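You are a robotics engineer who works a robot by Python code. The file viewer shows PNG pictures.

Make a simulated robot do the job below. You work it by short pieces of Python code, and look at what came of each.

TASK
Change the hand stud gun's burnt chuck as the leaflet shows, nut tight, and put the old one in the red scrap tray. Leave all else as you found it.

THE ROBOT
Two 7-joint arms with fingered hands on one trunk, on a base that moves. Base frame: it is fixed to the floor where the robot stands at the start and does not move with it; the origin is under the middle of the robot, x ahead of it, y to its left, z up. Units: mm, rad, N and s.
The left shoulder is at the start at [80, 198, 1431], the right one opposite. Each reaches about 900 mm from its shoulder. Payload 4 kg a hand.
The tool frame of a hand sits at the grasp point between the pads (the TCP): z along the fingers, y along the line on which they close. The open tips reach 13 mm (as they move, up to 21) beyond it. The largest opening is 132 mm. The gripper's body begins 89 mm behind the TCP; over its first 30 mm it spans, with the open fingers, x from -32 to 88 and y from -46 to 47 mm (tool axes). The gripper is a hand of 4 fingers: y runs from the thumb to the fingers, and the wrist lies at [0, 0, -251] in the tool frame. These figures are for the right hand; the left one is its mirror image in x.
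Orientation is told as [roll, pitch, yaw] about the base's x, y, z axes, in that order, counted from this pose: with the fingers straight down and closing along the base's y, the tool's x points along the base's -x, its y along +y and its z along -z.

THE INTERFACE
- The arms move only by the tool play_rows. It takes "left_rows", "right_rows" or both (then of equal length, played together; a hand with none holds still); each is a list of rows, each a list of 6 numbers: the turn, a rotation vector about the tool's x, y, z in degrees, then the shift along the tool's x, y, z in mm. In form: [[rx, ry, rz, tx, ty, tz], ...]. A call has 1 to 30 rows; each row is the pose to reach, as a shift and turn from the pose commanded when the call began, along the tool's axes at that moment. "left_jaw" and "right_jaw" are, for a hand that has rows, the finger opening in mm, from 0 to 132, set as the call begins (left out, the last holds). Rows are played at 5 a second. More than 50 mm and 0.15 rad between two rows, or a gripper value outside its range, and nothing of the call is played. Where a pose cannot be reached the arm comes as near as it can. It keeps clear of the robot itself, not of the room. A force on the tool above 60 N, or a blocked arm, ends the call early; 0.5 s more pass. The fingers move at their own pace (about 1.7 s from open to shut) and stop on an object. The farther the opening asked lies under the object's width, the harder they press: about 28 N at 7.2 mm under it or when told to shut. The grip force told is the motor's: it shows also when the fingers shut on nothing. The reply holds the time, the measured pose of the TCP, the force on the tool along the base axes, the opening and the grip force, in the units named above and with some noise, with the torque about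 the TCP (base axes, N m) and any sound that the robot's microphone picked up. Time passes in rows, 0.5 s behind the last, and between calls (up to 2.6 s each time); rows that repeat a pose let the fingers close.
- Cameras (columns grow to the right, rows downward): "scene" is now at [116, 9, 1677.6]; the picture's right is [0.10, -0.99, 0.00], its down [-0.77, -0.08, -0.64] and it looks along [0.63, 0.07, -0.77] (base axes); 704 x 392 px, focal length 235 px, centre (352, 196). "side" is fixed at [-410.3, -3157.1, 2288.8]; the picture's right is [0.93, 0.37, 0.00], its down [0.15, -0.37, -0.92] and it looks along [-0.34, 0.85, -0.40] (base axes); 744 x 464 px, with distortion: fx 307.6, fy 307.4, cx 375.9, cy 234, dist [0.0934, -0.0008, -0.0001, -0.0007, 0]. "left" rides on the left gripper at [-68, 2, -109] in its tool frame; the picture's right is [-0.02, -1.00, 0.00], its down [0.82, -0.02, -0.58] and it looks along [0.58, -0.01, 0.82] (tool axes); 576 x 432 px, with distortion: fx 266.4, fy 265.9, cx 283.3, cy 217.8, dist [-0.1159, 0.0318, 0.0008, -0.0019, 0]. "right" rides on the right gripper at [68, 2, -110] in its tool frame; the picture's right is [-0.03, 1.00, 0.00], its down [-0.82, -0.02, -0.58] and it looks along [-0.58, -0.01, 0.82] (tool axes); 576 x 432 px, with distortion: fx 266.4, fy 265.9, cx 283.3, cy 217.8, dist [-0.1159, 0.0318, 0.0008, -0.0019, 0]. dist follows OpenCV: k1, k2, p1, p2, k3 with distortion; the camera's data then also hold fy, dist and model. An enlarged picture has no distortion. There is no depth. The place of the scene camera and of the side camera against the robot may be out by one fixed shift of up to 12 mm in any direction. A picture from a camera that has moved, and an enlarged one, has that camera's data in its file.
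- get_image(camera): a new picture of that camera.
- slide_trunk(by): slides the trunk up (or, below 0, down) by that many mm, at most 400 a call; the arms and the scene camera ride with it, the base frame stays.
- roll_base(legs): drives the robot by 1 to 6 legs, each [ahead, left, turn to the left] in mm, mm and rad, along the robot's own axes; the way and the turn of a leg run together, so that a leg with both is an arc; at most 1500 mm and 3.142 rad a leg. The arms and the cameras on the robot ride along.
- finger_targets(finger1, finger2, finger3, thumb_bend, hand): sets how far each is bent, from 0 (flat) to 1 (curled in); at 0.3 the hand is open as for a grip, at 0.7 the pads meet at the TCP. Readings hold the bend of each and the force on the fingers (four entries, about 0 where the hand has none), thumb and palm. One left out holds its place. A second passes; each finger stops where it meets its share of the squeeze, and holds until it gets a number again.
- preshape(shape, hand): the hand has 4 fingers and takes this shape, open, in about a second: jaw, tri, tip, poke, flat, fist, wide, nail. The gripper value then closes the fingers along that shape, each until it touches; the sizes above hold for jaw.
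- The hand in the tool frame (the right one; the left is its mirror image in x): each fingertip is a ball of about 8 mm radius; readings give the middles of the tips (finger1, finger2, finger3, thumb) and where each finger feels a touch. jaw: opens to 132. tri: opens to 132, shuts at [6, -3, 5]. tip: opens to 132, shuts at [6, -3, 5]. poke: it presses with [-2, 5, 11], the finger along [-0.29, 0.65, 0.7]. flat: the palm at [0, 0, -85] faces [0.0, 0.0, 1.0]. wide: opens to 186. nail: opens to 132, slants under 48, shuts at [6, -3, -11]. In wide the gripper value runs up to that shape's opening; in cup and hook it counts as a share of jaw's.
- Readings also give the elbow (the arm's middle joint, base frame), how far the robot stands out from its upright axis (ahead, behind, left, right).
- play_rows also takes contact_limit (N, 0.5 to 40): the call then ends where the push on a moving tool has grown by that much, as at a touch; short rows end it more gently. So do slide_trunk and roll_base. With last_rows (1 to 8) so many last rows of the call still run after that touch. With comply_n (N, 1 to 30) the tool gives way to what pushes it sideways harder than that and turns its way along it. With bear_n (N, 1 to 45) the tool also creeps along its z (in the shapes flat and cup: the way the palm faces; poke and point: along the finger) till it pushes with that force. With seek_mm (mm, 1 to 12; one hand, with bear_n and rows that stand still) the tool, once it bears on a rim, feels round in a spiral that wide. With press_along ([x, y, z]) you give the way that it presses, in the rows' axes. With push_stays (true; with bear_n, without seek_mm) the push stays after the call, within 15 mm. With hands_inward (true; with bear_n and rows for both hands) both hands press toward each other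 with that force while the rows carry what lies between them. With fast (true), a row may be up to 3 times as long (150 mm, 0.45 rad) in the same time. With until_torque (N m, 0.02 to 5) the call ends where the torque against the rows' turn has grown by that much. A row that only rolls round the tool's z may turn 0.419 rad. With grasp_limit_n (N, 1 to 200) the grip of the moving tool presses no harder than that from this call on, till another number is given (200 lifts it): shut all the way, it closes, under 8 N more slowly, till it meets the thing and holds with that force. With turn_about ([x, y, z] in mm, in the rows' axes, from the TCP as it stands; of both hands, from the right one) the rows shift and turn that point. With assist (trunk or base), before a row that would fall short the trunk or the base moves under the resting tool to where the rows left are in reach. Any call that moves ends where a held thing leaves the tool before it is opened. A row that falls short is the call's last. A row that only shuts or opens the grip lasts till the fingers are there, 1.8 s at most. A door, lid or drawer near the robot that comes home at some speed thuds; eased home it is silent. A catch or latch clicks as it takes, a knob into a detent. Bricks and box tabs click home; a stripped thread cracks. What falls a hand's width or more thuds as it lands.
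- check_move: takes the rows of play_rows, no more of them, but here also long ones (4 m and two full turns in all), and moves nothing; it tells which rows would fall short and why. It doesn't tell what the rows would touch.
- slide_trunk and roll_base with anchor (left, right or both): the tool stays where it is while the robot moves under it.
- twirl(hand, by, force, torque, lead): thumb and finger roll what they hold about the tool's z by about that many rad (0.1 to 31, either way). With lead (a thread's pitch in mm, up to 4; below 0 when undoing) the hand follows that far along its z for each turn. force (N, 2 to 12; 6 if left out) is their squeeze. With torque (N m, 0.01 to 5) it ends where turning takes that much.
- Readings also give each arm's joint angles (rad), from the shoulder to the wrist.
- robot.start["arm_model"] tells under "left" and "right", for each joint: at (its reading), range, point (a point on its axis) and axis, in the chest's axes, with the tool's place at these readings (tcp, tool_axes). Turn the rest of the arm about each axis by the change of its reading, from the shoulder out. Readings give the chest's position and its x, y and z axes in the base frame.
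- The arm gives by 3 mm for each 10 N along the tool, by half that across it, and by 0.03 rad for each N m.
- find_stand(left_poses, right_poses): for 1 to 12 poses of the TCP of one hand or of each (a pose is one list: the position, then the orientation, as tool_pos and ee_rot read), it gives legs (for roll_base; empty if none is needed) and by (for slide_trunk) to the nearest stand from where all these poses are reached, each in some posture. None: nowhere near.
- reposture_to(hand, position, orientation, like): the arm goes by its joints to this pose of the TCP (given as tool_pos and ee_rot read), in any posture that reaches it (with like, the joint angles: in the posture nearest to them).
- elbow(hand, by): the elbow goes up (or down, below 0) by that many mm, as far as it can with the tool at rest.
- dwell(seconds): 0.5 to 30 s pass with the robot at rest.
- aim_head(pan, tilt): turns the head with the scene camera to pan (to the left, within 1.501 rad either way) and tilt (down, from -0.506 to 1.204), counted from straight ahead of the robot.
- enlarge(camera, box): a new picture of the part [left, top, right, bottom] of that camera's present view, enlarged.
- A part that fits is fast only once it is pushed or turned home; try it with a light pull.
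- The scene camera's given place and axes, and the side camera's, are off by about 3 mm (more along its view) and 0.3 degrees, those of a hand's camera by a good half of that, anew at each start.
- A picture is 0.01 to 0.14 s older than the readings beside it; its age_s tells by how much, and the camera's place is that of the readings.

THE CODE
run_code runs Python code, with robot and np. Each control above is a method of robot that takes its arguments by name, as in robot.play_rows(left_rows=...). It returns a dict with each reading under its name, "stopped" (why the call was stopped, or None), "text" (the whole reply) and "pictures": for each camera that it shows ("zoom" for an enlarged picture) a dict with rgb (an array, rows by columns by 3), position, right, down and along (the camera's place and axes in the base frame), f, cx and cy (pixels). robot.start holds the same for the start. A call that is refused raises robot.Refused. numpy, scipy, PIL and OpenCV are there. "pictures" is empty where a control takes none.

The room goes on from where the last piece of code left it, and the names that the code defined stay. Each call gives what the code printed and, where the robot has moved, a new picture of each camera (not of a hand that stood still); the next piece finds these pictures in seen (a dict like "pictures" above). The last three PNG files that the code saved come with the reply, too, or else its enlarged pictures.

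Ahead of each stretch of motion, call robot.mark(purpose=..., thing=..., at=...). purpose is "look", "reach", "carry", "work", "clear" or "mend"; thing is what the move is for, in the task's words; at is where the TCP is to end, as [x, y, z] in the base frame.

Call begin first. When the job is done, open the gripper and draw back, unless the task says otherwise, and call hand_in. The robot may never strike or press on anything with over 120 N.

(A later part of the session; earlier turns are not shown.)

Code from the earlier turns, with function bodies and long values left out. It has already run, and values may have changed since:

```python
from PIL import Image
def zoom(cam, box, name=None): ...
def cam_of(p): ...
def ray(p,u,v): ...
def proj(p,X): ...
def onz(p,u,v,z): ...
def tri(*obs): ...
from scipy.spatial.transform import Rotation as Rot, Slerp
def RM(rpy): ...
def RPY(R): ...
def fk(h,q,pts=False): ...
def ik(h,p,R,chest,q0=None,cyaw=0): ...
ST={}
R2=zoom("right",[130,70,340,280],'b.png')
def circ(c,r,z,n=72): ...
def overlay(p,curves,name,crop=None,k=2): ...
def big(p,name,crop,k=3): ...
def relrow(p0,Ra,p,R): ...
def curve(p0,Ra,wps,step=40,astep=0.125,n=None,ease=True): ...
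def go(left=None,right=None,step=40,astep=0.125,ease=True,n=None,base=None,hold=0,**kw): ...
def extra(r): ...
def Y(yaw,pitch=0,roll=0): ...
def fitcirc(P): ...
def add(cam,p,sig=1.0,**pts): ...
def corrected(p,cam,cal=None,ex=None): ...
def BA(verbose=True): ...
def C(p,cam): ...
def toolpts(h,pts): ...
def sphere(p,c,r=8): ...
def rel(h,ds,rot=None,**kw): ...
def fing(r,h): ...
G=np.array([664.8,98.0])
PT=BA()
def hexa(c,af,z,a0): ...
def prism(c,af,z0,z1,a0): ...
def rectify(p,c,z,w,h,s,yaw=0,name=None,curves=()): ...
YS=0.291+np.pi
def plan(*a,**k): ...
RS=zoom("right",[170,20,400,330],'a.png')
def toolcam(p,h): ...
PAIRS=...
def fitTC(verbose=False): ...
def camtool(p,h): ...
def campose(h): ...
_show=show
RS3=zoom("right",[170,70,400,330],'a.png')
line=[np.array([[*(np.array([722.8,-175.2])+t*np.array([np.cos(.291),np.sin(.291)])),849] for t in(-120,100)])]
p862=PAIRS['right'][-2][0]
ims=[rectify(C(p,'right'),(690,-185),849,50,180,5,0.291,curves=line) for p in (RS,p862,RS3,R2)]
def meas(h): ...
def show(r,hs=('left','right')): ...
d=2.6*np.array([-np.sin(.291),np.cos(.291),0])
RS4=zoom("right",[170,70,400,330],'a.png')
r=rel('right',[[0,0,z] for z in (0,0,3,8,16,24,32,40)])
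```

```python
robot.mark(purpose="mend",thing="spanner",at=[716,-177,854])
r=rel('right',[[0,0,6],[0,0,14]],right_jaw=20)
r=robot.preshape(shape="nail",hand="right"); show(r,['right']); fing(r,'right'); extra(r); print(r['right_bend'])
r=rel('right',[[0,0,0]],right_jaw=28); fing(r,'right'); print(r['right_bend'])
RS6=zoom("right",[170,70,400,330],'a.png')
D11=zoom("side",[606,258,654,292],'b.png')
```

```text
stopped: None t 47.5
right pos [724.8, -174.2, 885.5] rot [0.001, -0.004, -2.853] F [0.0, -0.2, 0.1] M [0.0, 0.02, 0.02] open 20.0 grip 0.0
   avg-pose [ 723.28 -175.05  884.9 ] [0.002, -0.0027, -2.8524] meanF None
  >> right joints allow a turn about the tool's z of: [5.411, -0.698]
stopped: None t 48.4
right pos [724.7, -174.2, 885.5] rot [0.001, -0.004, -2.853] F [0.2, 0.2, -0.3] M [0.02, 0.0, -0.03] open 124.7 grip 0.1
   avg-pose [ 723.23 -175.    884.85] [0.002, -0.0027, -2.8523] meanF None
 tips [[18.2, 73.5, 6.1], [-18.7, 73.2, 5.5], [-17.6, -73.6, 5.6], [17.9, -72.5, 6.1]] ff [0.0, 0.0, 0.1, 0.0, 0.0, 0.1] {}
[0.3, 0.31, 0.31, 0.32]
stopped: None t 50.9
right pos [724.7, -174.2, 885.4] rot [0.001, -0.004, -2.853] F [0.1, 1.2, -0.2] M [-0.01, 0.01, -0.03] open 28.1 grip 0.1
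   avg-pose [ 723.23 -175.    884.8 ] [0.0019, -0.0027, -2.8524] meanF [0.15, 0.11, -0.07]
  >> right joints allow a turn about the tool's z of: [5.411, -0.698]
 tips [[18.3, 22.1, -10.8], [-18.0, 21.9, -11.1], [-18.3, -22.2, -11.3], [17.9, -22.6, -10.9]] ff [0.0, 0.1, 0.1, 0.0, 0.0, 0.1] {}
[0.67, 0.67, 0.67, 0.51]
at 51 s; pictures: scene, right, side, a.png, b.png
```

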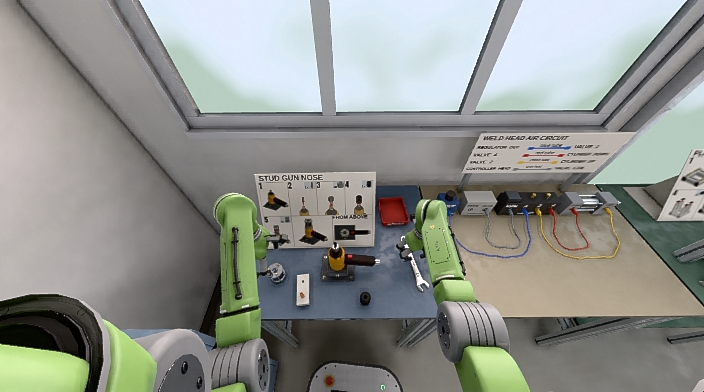

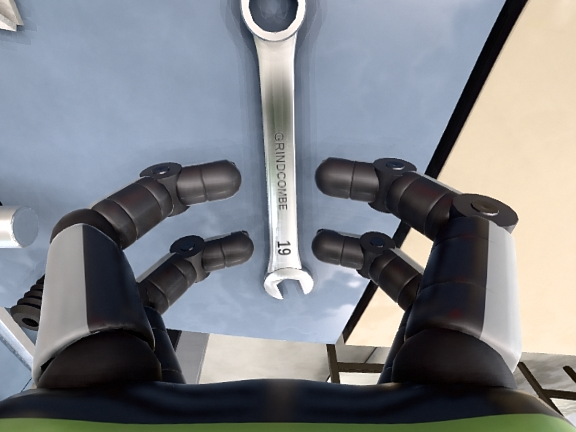

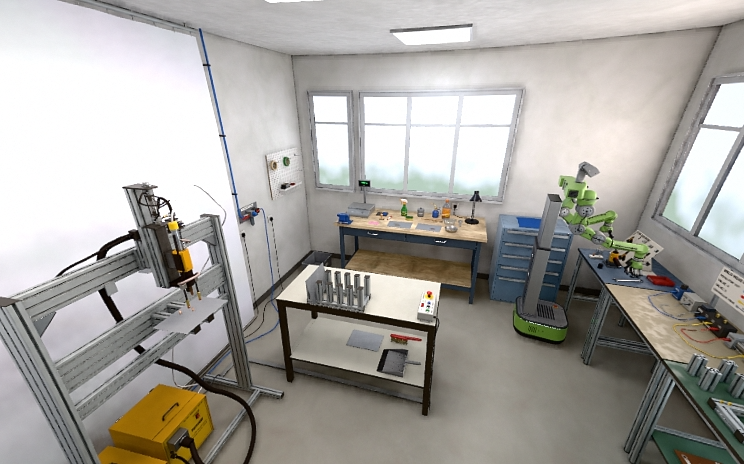

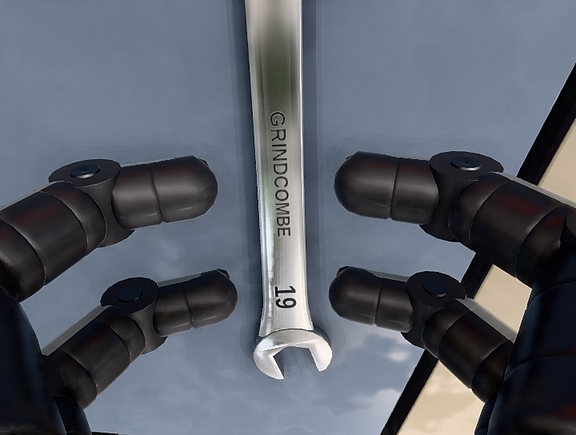

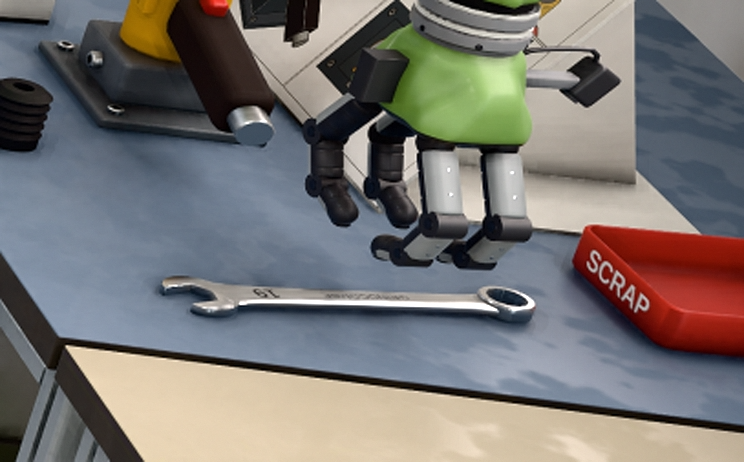

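```python
r=go(right=[([723.2,-174.6,847],Y(YS))],step=20)
r=rel('right',[[0,0,-z] for z in (3,5,7,9,11,13)],contact_limit=3); fing(r,'right')
r=rel('right',[[0,0,0]]*3,bear_n=4); fing(r,'right')
RS7=zoom("right",[170,70,400,330],'b.png')
r=rel('right',[[0,0,0]]*8,bear_n=4,right_jaw=0,grasp_limit_n=10); fing(r,'right')
RS8=zoom("right",[170,70,400,330],'a.png')
```

```text
stopped: None t 51.9
right pos [723.7, -173.3, 846.1] rot [0.001, -0.004, -2.853] F [-0.2, 0.3, 0.0] M [0.01, -0.02, 0.01] open 27.6 grip 0.2
   avg-pose [ 722.51 -173.96  846.26] [0.0011, -0.0036, -2.8526] meanF None
  >> right joints allow a turn about the tool's z of: [5.411, -0.698]
stopped: stopped in row 6 (right hand): the force on the tool changed by as much as was asked; the commanded pose now lies on the row's line, as far along as the tool got t 53.7
right pos [723.3, -172.2, 838.6] rot [0.001, -0.004, -2.853] F [0.3, -0.4, 0.4] M [0.01, 0.0, 0.01] open 28.2 grip 0.1
   avg-pose [ 722.76 -173.09  838.22] [0.0007, -0.0031, -2.8521] meanF None
  >> right joints allow a turn about the tool's z of: [5.411, -0.698]
  >> stopped in row 6 (right hand): the force on the tool changed by as much as was asked; the commanded pose now lies on the row's line, as far along as the tool got
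 tips [[18.3, 22.1, -10.8], [-18.0, 21.9, -11.1], [-18.3, -22.2, -11.3], [17.9, -22.6, -10.9]] ff [0.0, 0.0, 0.1, 0.1, 0.1, 0.1] {}
stopped: None t 54.6
right pos [724.7, -172.8, 836.8] rot [0.003, 0.0, -2.852] F [0.3, -1.0, 3.1] M [0.01, 0.02, 0.02] open 28.3 grip 0.1
   avg-pose [ 723.31 -173.4   836.53] [0.0023, 0.0002, -2.852] meanF [-0.39, -0.36, 1.46]
  >> right joints allow a turn about the tool's z of: [5.411, -0.698]
 tips [[18.3, 22.1, -10.8], [-18.0, 21.9, -11.1], [-18.3, -22.2, -11.3], [17.9, -22.6, -10.9]] ff [1.0, 1.2, 1.0, 0.0, 0.3, 0.0] {'right_touch': [[19.0, 17.3, -2.8], [-18.8, 16.8, -2.8], [-18.1, -18.4, -2.6], None]}
stopped: None t 56.5
right pos [724.5, -172.8, 836.3] rot [0.003, 0.0, -2.854] F [-0.9, -1.4, 5.0] M [0.0, 0.05, -0.02] open 14.8 grip 10.3
   avg-pose [ 723.74 -173.91  836.07] [0.0031, 0.0011, -2.8521] meanF [0.05, -0.46, 3.7]
  >> right joints allow a turn about the tool's z of: [5.411, -0.698]
 tips [[17.8, 12.3, -11.7], [-18.2, 13.7, -12.5], [-18.1, -15.5, -12.2], [17.5, -15.8, -12.0]] ff [7.4, 8.1, 9.1, 0.0, 5.9, 0.1] {'right_touch': [[18.1, 7.9, -10.9], [-19.0, 8.2, -9.9], [-17.5, -9.6, -10.1], [18.7, -10.4, -9.7]]}
at 56 s; pictures: scene, right, side, b.png, a.png
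```

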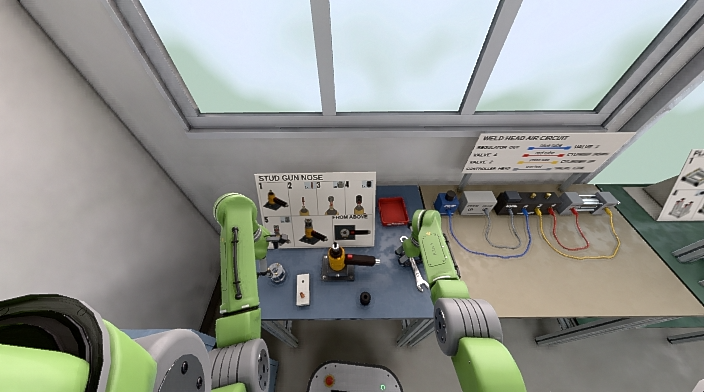

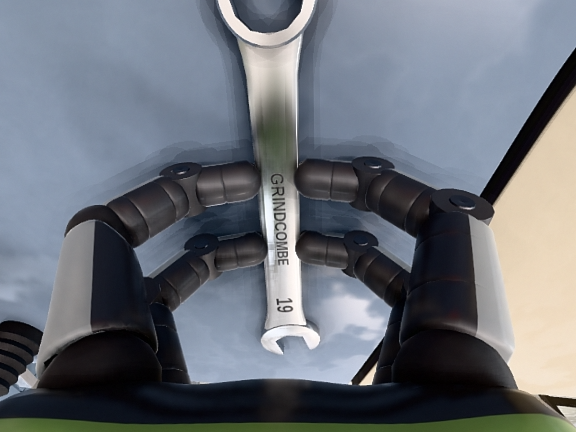

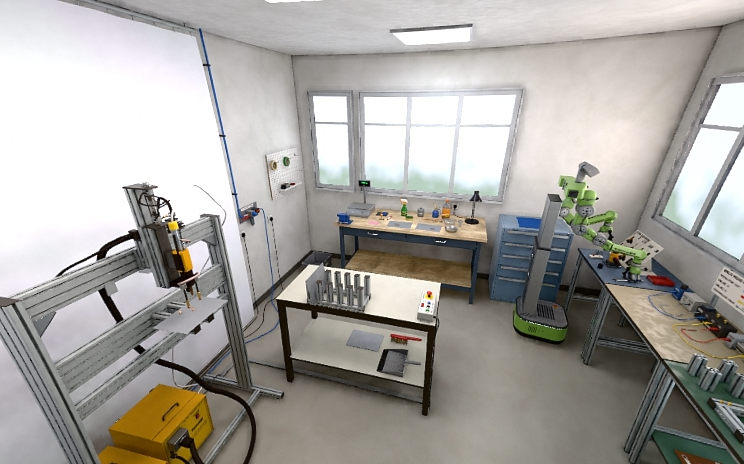

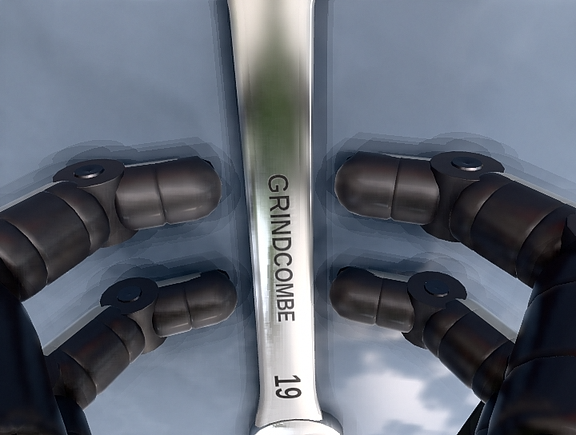

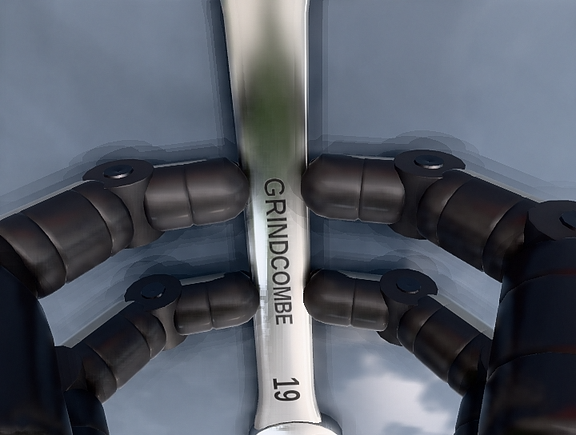

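```python
SP_TABLE=meas('right')
robot.mark(purpose="carry",thing="spanner",at=[620,-5,990])
r=rel('right',[[0,0,z] for z in (3,8,14,20)]); fing(r,'right')
RS9=zoom("right",[170,70,400,370],'a.png')
D11=zoom("side",[606,262,654,292],'b.png')
```

```text
stopped: None t 57.7
right pos [723.8, -172.4, 854.0] rot [0.001, -0.002, -2.852] F [-0.1, 0.0, -1.3] M [0.02, -0.01, 0.01] open 14.0 grip 4.9
   avg-pose [ 723.19 -172.67  854.36] [0.0015, -0.0004, -2.8525] meanF None
  >> right joints allow a turn about the tool's z of: [5.411, -0.698]
 tips [[17.8, 13.6, -10.6], [-18.1, 14.0, -10.8], [-17.9, -15.6, -10.8], [18.2, -15.8, -12.6]] ff [3.0, 4.9, 5.3, 0.0, 1.8, 0.0] {'right_touch': [[16.4, 7.3, -6.4], [-19.9, 8.7, -6.0], [-17.5, -10.0, -5.5], [17.9, -10.5, -6.9]]}
at 58 s; pictures: scene, right, side, a.png, b.png
```

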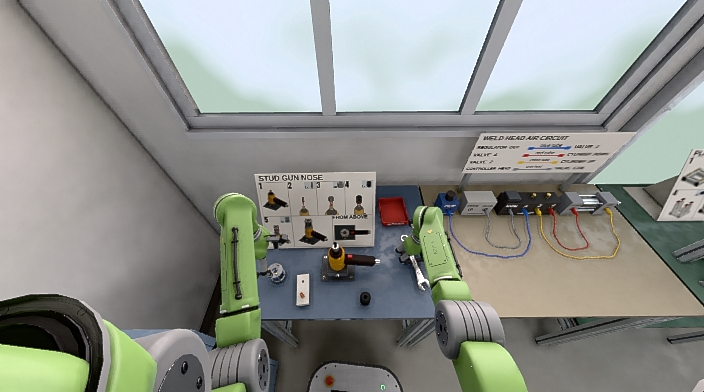

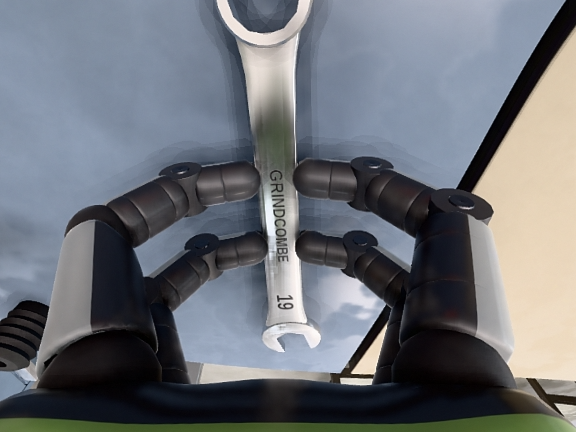

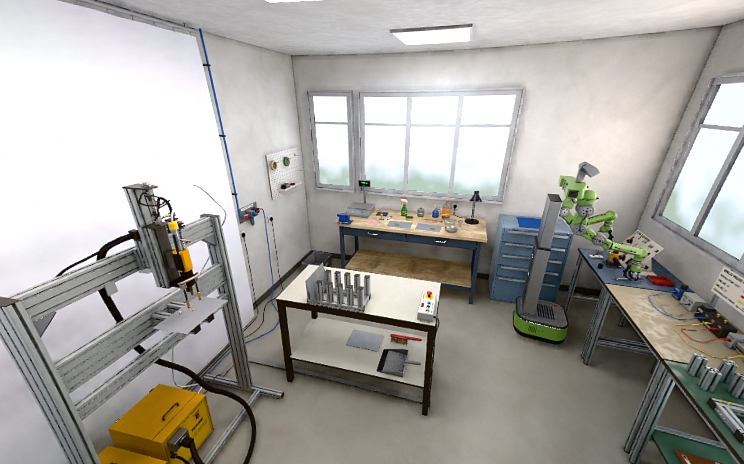

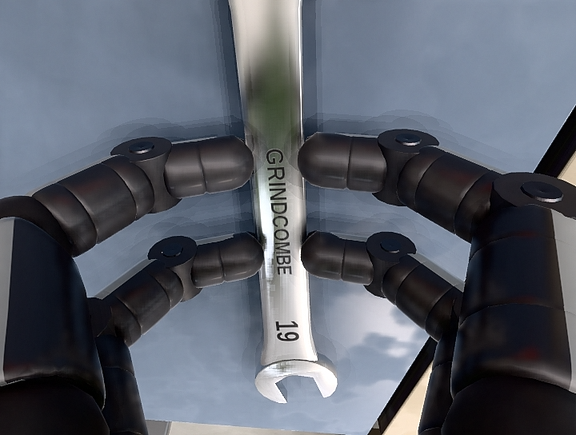

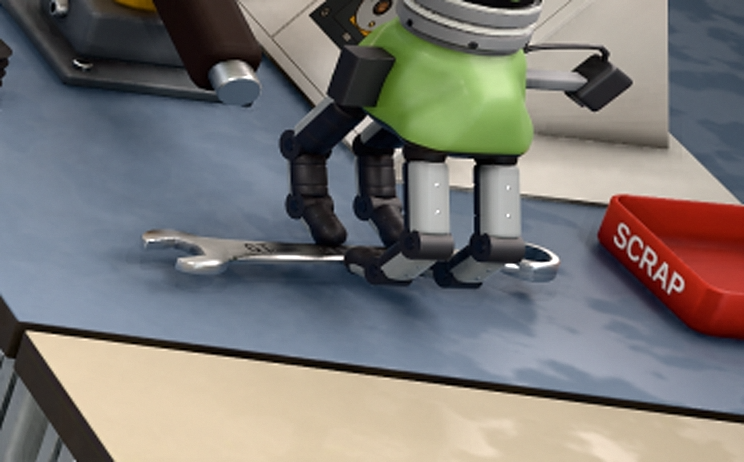

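```python
r=rel('right',[[0,0,0]]*5,right_jaw=0,grasp_limit_n=24); fing(r,'right'); print(r['right_bend'])
RS10=zoom("right",[170,70,400,370],'a.png')
```

```text
stopped: None t 58.7
right pos [724.0, -172.5, 854.1] rot [0.001, -0.002, -2.852] F [0.0, -0.5, -2.0] M [0.01, 0.0, 0.02] open 14.1 grip 4.7
   avg-pose [ 723.39 -172.79  854.47] [0.0016, -0.0005, -2.8524] meanF [-0.1, -0.18, -1.7]
  >> right joints allow a turn about the tool's z of: [5.411, -0.698]
 tips [[17.8, 13.6, -10.6], [-18.1, 14.0, -10.8], [-17.9, -15.6, -10.8], [18.2, -15.8, -12.6]] ff [3.1, 5.1, 5.6, 0.1, 1.8, 0.0] {'right_touch': [[17.3, 7.9, -6.7], [-19.3, 9.6, -6.5], [-17.2, -10.1, -5.4], [17.7, -8.9, -7.0]]}
[0.72, 0.72, 0.71, 0.55]
at 59 s; pictures: scene, side, a.png
```

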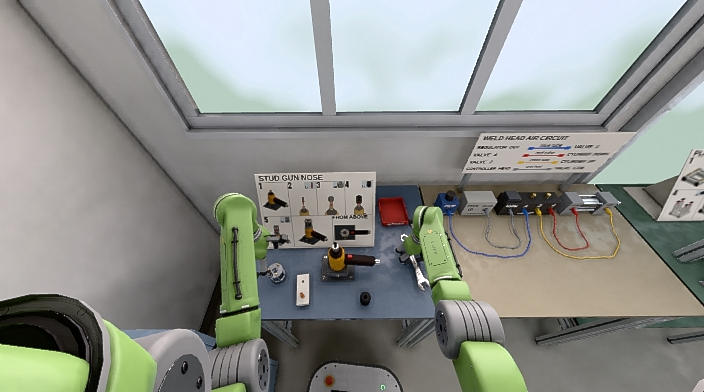

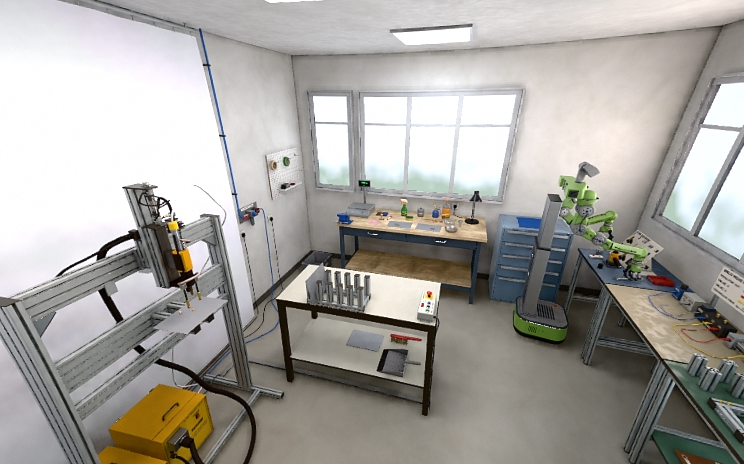

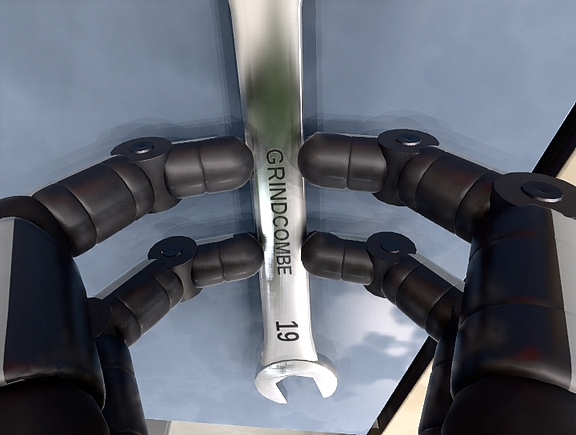

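```python
S13=zoom("scene",[350,280,460,340],'a.png')
RS11=zoom("right",[240,295,336,367],'b.png')
def feat(p,pts,h,cam,zt):
    """intersect with tool-frame plane z=zt, return tool coords"""
    P,R=camtool(p,h); q=C(p,cam); out=[]
    for u,v in pts:
        o,d=ray(q,u,v); o=R.T@(o-P); d=R.T@d; out.append(o+d*(zt-o[2])/d[2])
    return np.array(out)
rectify(C(S13,'scene'),(540,-120),840.5,260,140,4,0,'c.png',curves=[np.array([[x,y,840.5] for y in(-250,10)]) for x in (500,520,540)]+[np.array([[x,-140,840.5] for x in(470,610)])])
```

```text
at 59 s; pictures: a.png, b.png, c.png
```

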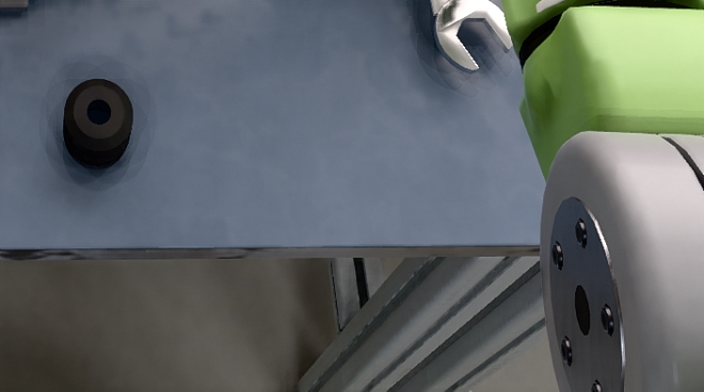

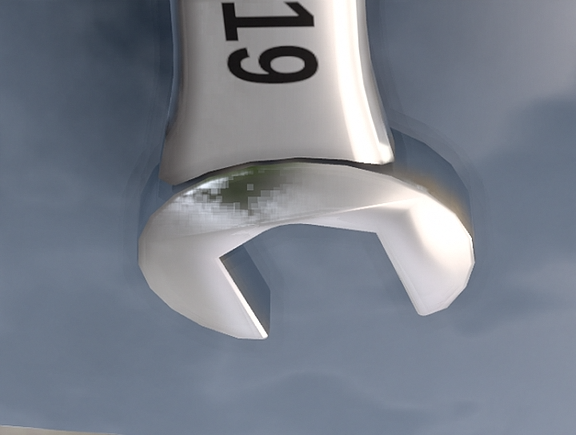

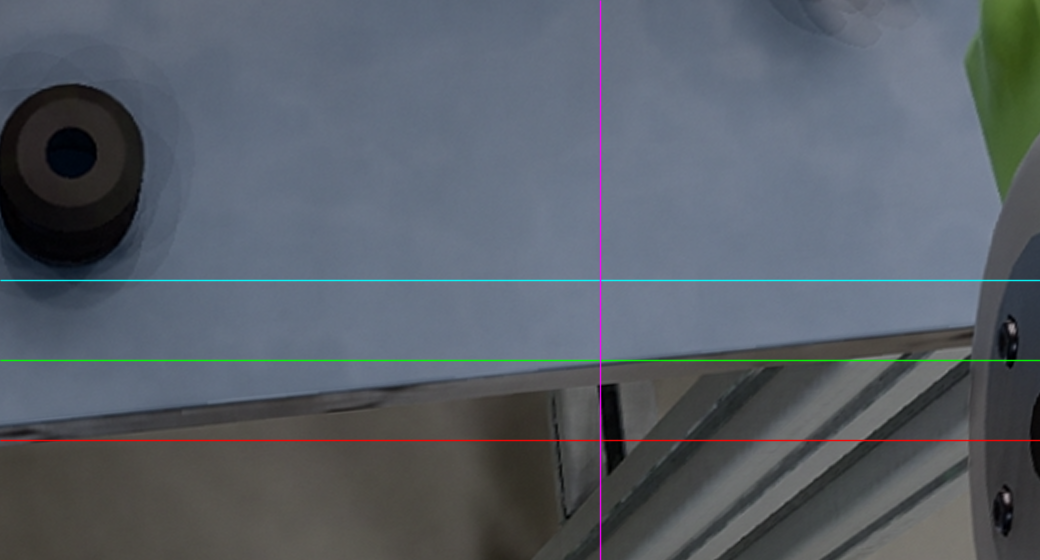

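```python
print(feat(RS11,[(219,257),(377,233),(268,336),(420,315)],'right','right',-9.5))
HT=0.104; eT=np.array([np.cos(HT),np.sin(HT)]); EDGE=np.array([519.7,-140])
T1=EDGE+21*eT
robot.mark(purpose="mend",thing="spanner",at=[540,-138,838])
wp=[([690,-190,860],Y(2.85)),([615,-200,861],Y(1.75)),([560,-165,859],Y(0.7)),([T1[0],T1[1],850],Y(HT))]
rows=plan(right=wp,astep=0.125); print(len(rows['right_rows'])); print(robot.check_move(**rows)['text'])
r=go(right=wp,astep=0.125); fing(r,'right'); print(r['right_joint angles'])
RS12=zoom("right",[170,70,400,370],'a.png')
```

```text
[[-104.23   -6.72   -9.5 ]
 [ -99.51   12.23   -9.5 ]
 [-122.89   -1.2    -9.5 ]
 [-118.28   18.02   -9.5 ]]
28
every row is in reach
right fingertips at the last pose, as now bent (base frame): [[521.0, -128.0, 860.0], [557.0, -123.0, 860.0], [560.0, -152.0, 860.0], [524.0, -157.0, 861.0]]
stopped: None t 64.8
right pos [540.4, -140.7, 849.4] rot [-0.001, 0.001, 0.113] F [-0.1, -0.2, -1.3] M [0.0, 0.06, -0.02] open 13.9 grip 5.3
   avg-pose [ 540.27 -140.18  849.29] [-0.0001, 0.0021, 0.1131] meanF None
  >> right joints allow a turn about the tool's z of: [1.92, -4.189]
 tips [[17.8, 13.6, -10.6], [-18.1, 14.0, -10.8], [-17.9, -15.6, -10.8], [18.3, -14.6, -11.1]] ff [3.6, 5.0, 6.5, 0.0, 2.1, 0.0] {'right_touch': [[17.3, 8.6, -5.3], [-20.1, 8.2, -5.3], [-16.8, -9.1, -4.7], [19.1, -10.3, -6.7]]}
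[-0.22, -0.684, 0.874, 1.356, 2.543, 1.878, 1.079]
at 65 s; pictures: scene, right, side, a.png
```

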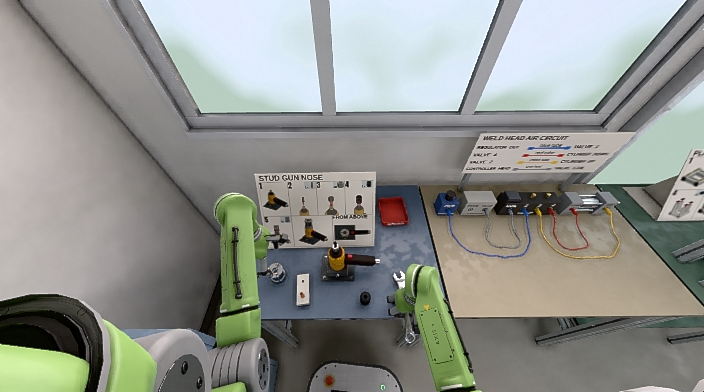

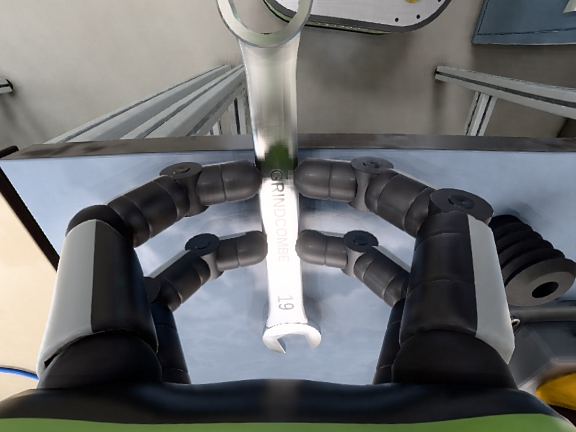

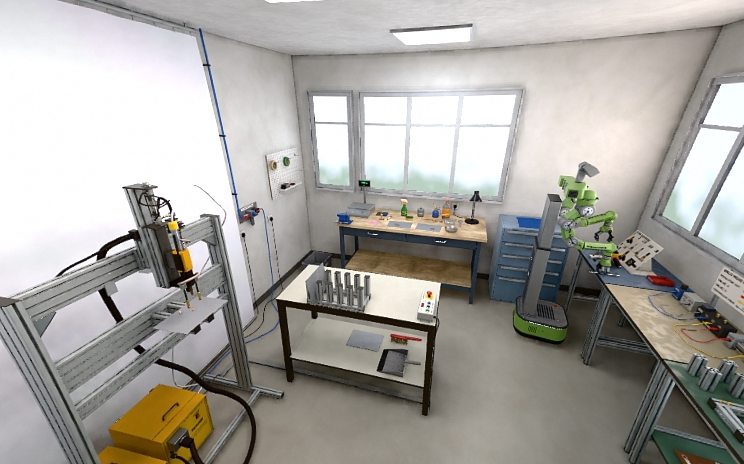

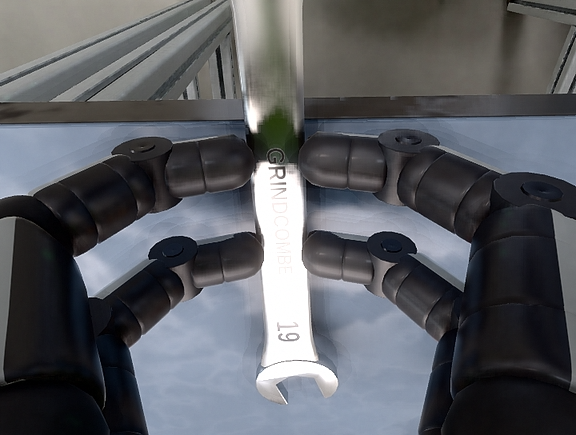

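```python
e3=np.r_[eT,0]
r=rel('right',[-4.5*e3*min(1,z/6)+[0,0,-z] for z in (3,6,8,10,12,14,16)],contact_limit=2.5); fing(r,'right')
RS13=zoom("right",[170,70,400,370],'a.png')
```

```text
stopped: stopped in row 7 (right hand): the force on the tool changed by as much as was asked; the commanded pose now lies on the row's line, as far along as the tool got t 66.7
right pos [535.8, -139.2, 837.8] rot [0.002, 0.002, 0.105] F [0.5, 0.0, -1.4] M [-0.01, 0.01, 0.01] open 14.1 grip 5.3
   avg-pose [ 535.99 -138.73  837.7 ] [0.0016, 0.0017, 0.1065] meanF None
  >> right joints allow a turn about the tool's z of: [1.92, -4.189]
  >> stopped in row 7 (right hand): the force on the tool changed by as much as was asked; the commanded pose now lies on the row's line, as far along as the tool got
 tips [[17.8, 13.6, -10.6], [-18.1, 14.0, -10.8], [-17.9, -15.6, -10.8], [18.2, -15.0, -12.2]] ff [3.8, 5.6, 7.5, 0.1, 2.5, 0.0] {'right_touch': [[17.0, 7.1, -5.3], [-19.7, 9.2, -6.2], [-16.0, -9.4, -4.6], [18.6, -10.2, -5.9]]}
at 67 s; pictures: scene, right, side, a.png
```

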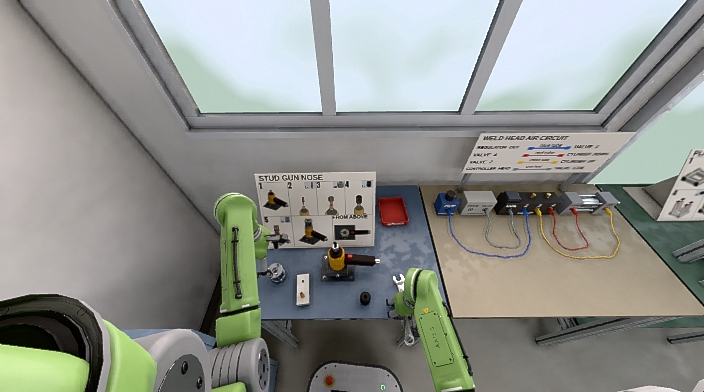

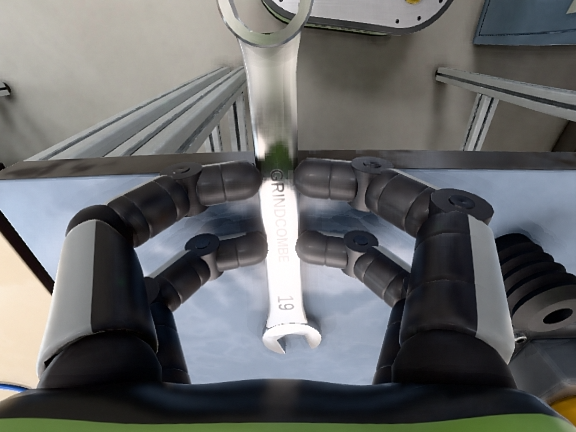

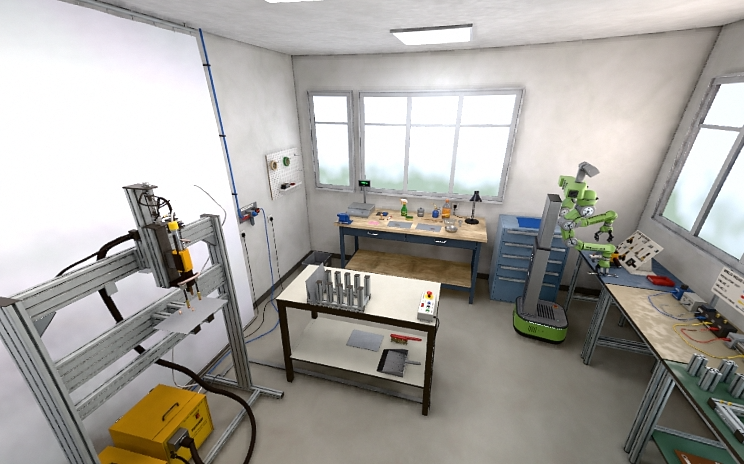

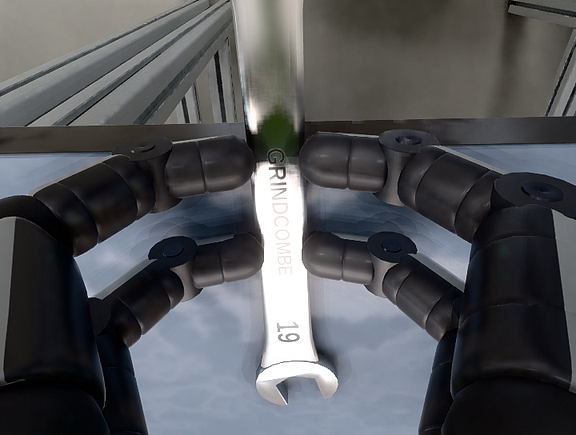

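```python
r=rel('right',[[0,0,-0.7]]*2,right_jaw=32)
RS14=zoom("right",[170,70,400,370],'b.png')
P,R=meas('right')
T2=P[:2]-46*eT
r=go(right=[([*(P[:2]-6*eT),846],None),([T2[0],T2[1],850],Y(0.106))],step=20)
r=robot.preshape(shape="jaw",hand="right"); show(r,['right']); fing(r,'right')
RS15=zoom("right",[170,70,400,370],'a.png')
```

```text
stopped: None t 68.2
right pos [535.4, -140.2, 839.0] rot [0.002, 0.0, 0.105] F [-0.1, 0.4, -0.1] M [0.02, -0.03, 0.06] open 31.1 grip 0.1
   avg-pose [ 535.55 -139.82  838.81] [0.0012, 0.0006, 0.1064] meanF None
  >> right joints allow a turn about the tool's z of: [1.92, -4.189]
stopped: None t 69.4
right pos [490.2, -144.3, 849.6] rot [0.001, -0.003, 0.107] F [-0.1, -0.7, -0.2] M [0.0, 0.01, -0.02] open 31.1 grip 0.0
   avg-pose [ 490.98 -143.59  849.2 ] [0.0007, -0.0016, 0.1071] meanF None
  >> right joints allow a turn about the tool's z of: [1.92, -4.189]
stopped: None t 70.3
right pos [490.1, -144.3, 849.4] rot [0.001, -0.001, 0.107] F [0.8, -1.2, 0.0] M [0.0, 0.0, 0.02] open 128.8 grip 0.1
   avg-pose [ 490.92 -143.53  849.02] [0.0008, -0.0, 0.1072] meanF None
 tips [[17.3, 72.3, 5.6], [-18.2, 73.3, 5.9], [-18.0, -72.9, 5.4], [18.4, -73.1, 5.9]] ff [0.1, 0.0, 0.0, 0.0, 0.0, 0.0] {}
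at 70 s; pictures: scene, right, side, b.png, a.png
```

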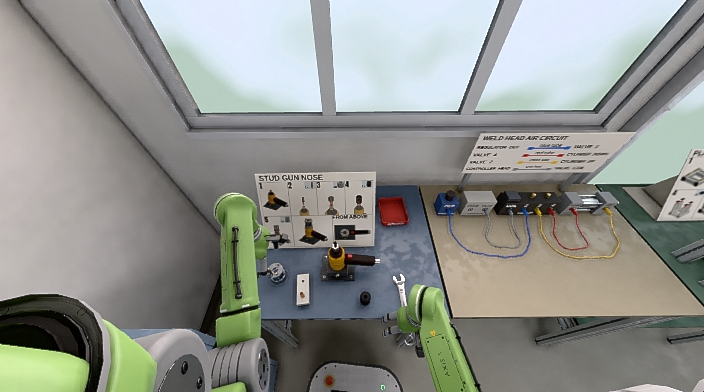

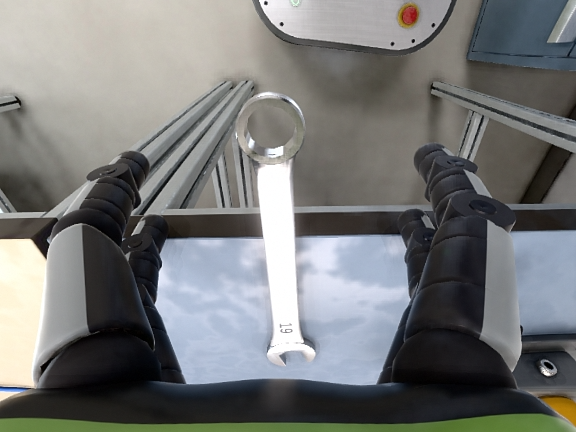

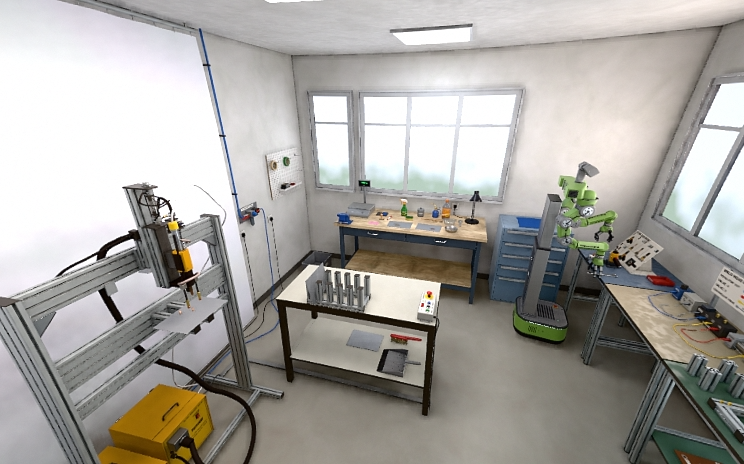

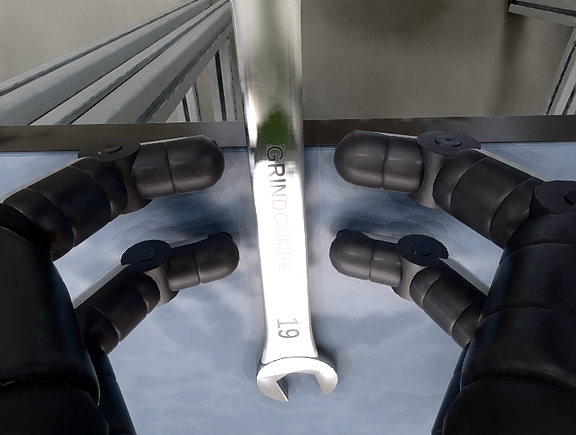

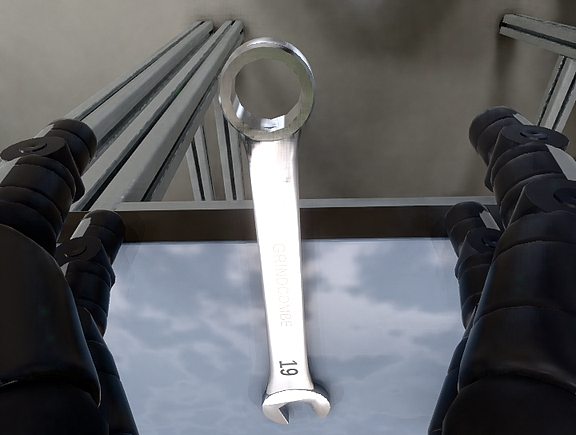

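```python
fitTC()
print('ring',feat(RS15,[(266,91)],'right','right',-1),'shank',feat(RS15,[(249,160),(298,160),(261,260),(302,260)],'right','right',2),'edge',feat(RS15,[(200,241),(400,238)],'right','right',8.5))
print('closed tips ref',feat(RS4,[(257,160),(304,160),(265,263),(304,263)],'right','right',5))
```

```text
ring [[35.37 -3.1  -1.  ]] shank [[ 11.85 -10.18   2.  ]
 [ 11.44   6.2    2.  ]
 [-33.2   -8.95   2.  ]
 [-33.62   7.7    2.  ]] edge [[-27.94 -34.19   8.5 ]
 [-28.43  48.22   8.5 ]]
closed tips ref [[ 18.4   -5.83   5.  ]
 [ 18.07   7.55   5.  ]
 [-18.43  -5.4    5.  ]
 [-18.76   7.67   5.  ]]
at 70 s; pictures: none, as the robot has not moved
```

```python
robot.mark(purpose="reach",thing="spanner",at=[492,-146,849])
r=robot.play_rows(right_rows=[[0,0,-1.7,-0.7,-2.2,0]]*10,right_jaw=0,grasp_limit_n=200); show(r,['right']); fing(r,'right'); extra(r)
RS16=zoom("right",[170,70,400,380],'a.png')
```

```text
stopped: None t 72.8
right pos [490.4, -146.5, 849.9] rot [0.002, -0.001, 0.131] F [-0.9, 0.3, 0.0] M [-0.01, 0.02, 0.0] open 72.6 grip 0.1
   avg-pose [ 489.93 -146.26  849.84] [0.0005, -0.0003, 0.1307] meanF [-0.05, -0.21, 0.08]
 tips [[17.3, 41.1, 3.7], [-18.3, 43.9, 5.1], [-18.0, -39.1, 4.5], [18.0, -46.9, 5.0]] ff [0.0, 0.1, 0.0, 0.0, 0.0, 0.0] {}
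  >> right joints allow a turn about the tool's z of: [1.92, -4.189]
at 74 s; pictures: scene, right, side, a.png
```

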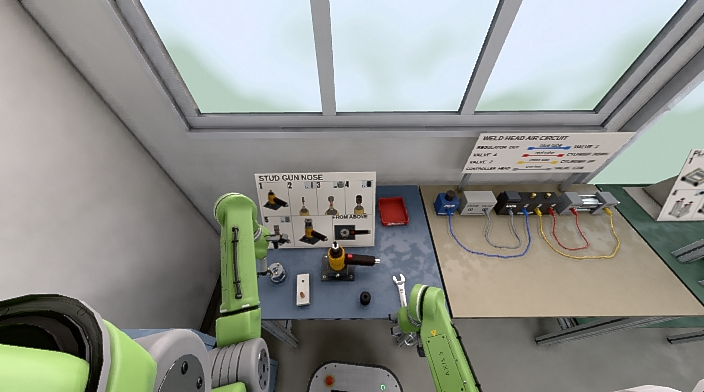

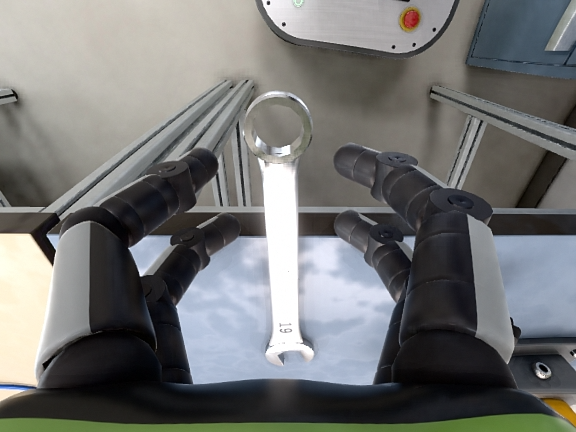

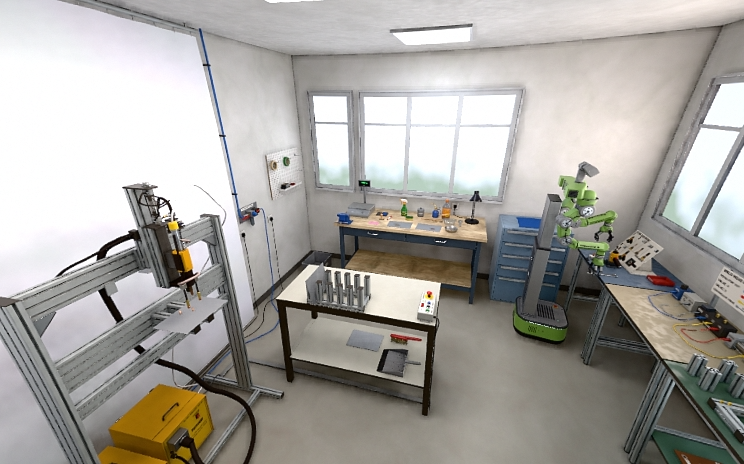

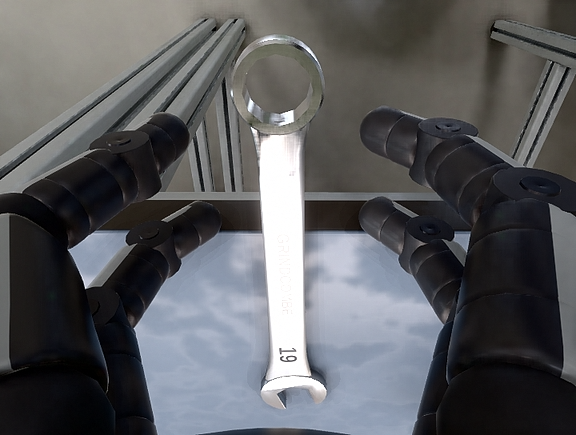

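```python
r=robot.dwell(seconds=1.0); show(r,['right']); fing(r,'right'); extra(r)
RS16=zoom("right",[170,70,400,380],'a.png')
```

```text
stopped: None t 75.6
right pos [490.3, -146.5, 849.5] rot [0.0, 0.001, 0.131] F [0.7, 0.4, 0.1] M [0.0, 0.07, 0.01] open 15.3 grip 27.9
   avg-pose [ 489.8  -146.25  849.44] [-0.0006, 0.0014, 0.1305] meanF [0.42, 0.18, 0.19]
 tips [[17.8, 14.4, 4.7], [-18.4, 13.0, 4.8], [-17.0, -13.0, 5.1], [17.3, -14.3, 3.2]] ff [27.1, 25.6, 24.9, 0.0, 27.5, 0.1] {'right_touch': [[19.1, 10.4, 5.5], [-18.5, 7.8, 4.8], [-18.3, -10.3, 4.6], [20.1, -9.7, 4.9]]}
at 76 s; pictures: scene, right, side, a.png
```

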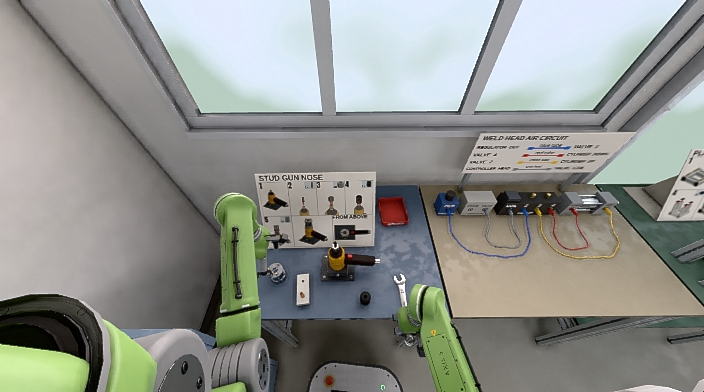

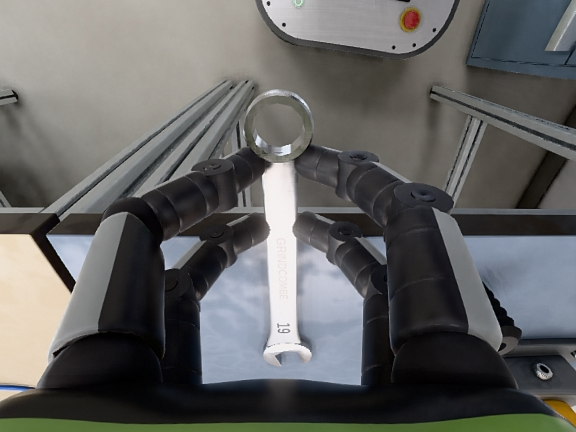

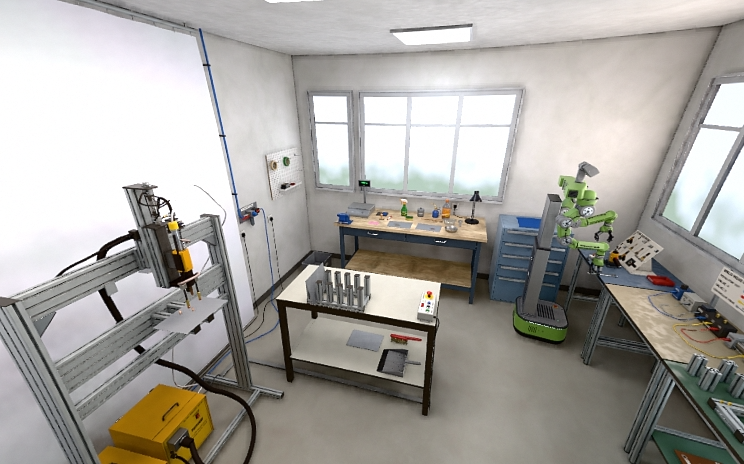

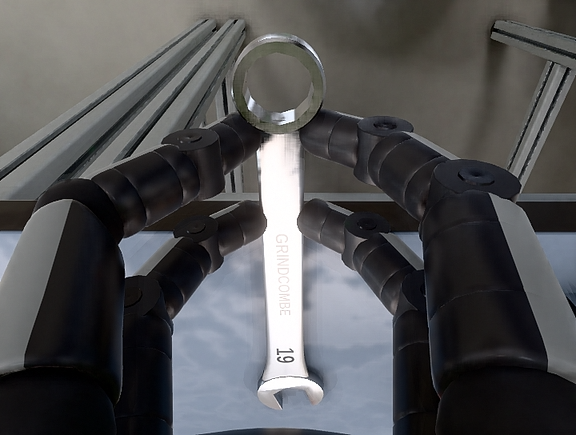

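```python
SP_EDGE=meas('right')
RJ0=zoom("right",[240,315,336,387],'a.png')
S14=zoom("scene",[378,266,420,294],'b.png')
S15=zoom("scene",[318,232,366,268])
rectify(C(S15,'scene'),G,1008.5,40,40,16,0,'c.png',curves=[hexa(PT['old'][:2],19,1008.5,6.3)])
```

```text
at 76 s; pictures: a.png, b.png, c.png
```

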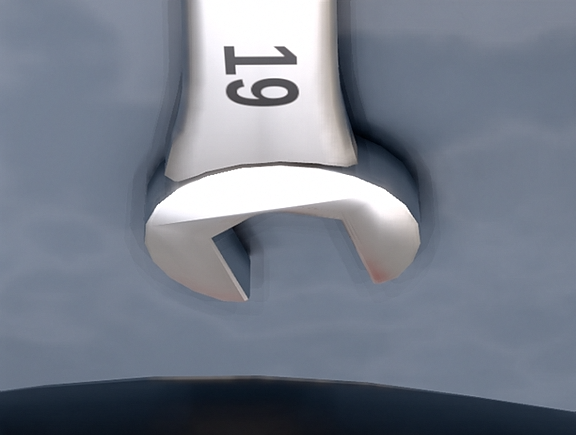

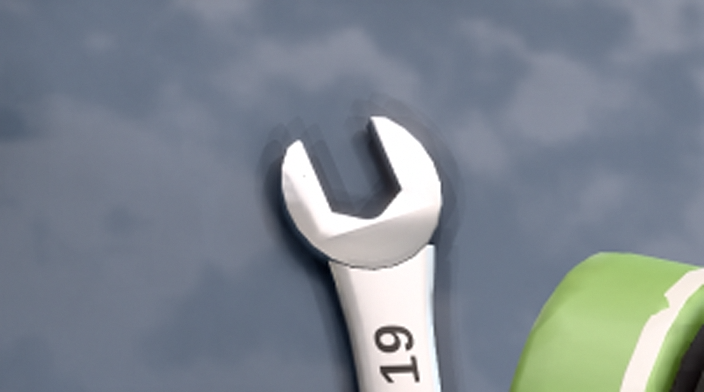

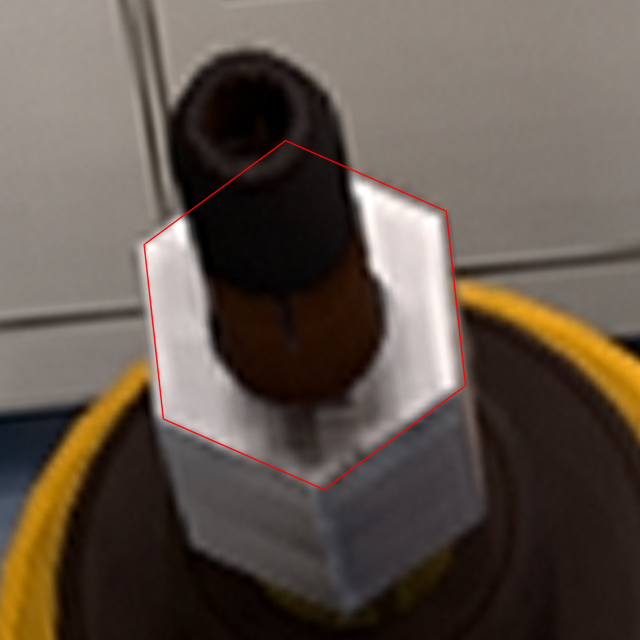

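```python
jp=[(212,237),(342,219),(246,301),(375,283)]   # rootA rootB tipA tipB
js=[(401,190),(331,210),(371,118),(300,141)]
for a,b in zip(jp,js):
    X,e=tri((C(RJ0,'right'),*a),(C(S14,'scene'),*b)); P,R=camtool(RJ0,'right'); print(X,e,R.T@(X-P))
for zt in (1,2,3): 
    F=feat(RJ0,jp,'right','right',zt); ax=(F[2]+F[3]-F[0]-F[1]); ax/=np.linalg.norm(ax)
    print(zt,(F[0]+F[1])/2,np.degrees(np.arctan2(ax[1],-ax[0])),np.linalg.norm(F[0]-F[1]),np.linalg.norm(F[2]-F[0]))
```

```text
[ 640.   -135.25  847.58] [0.28, 0.28] [-150.84   -8.86    1.52]
[ 633.15 -117.19  847.55] [0.02, 0.02] [-146.38    9.94    1.53]
[ 657.82 -128.34  848.03] [0.37, 0.37] [-169.4    -4.32    1.03]
[ 649.91 -109.75  848.24] [0.06, 0.06] [-163.96   15.14    0.81]
1 [-147.65    0.42    1.  ] 13.932154473495165 19.5651906427194 20.090652682815605
2 [-149.62    0.39    2.  ] 13.932154473495174 19.745198814823052 20.275495331775375
3 [-151.6     0.37    3.  ] 13.932154473495174 19.92520698692669 20.460337980735115
at 76 s; pictures: none, as the robot has not moved
```

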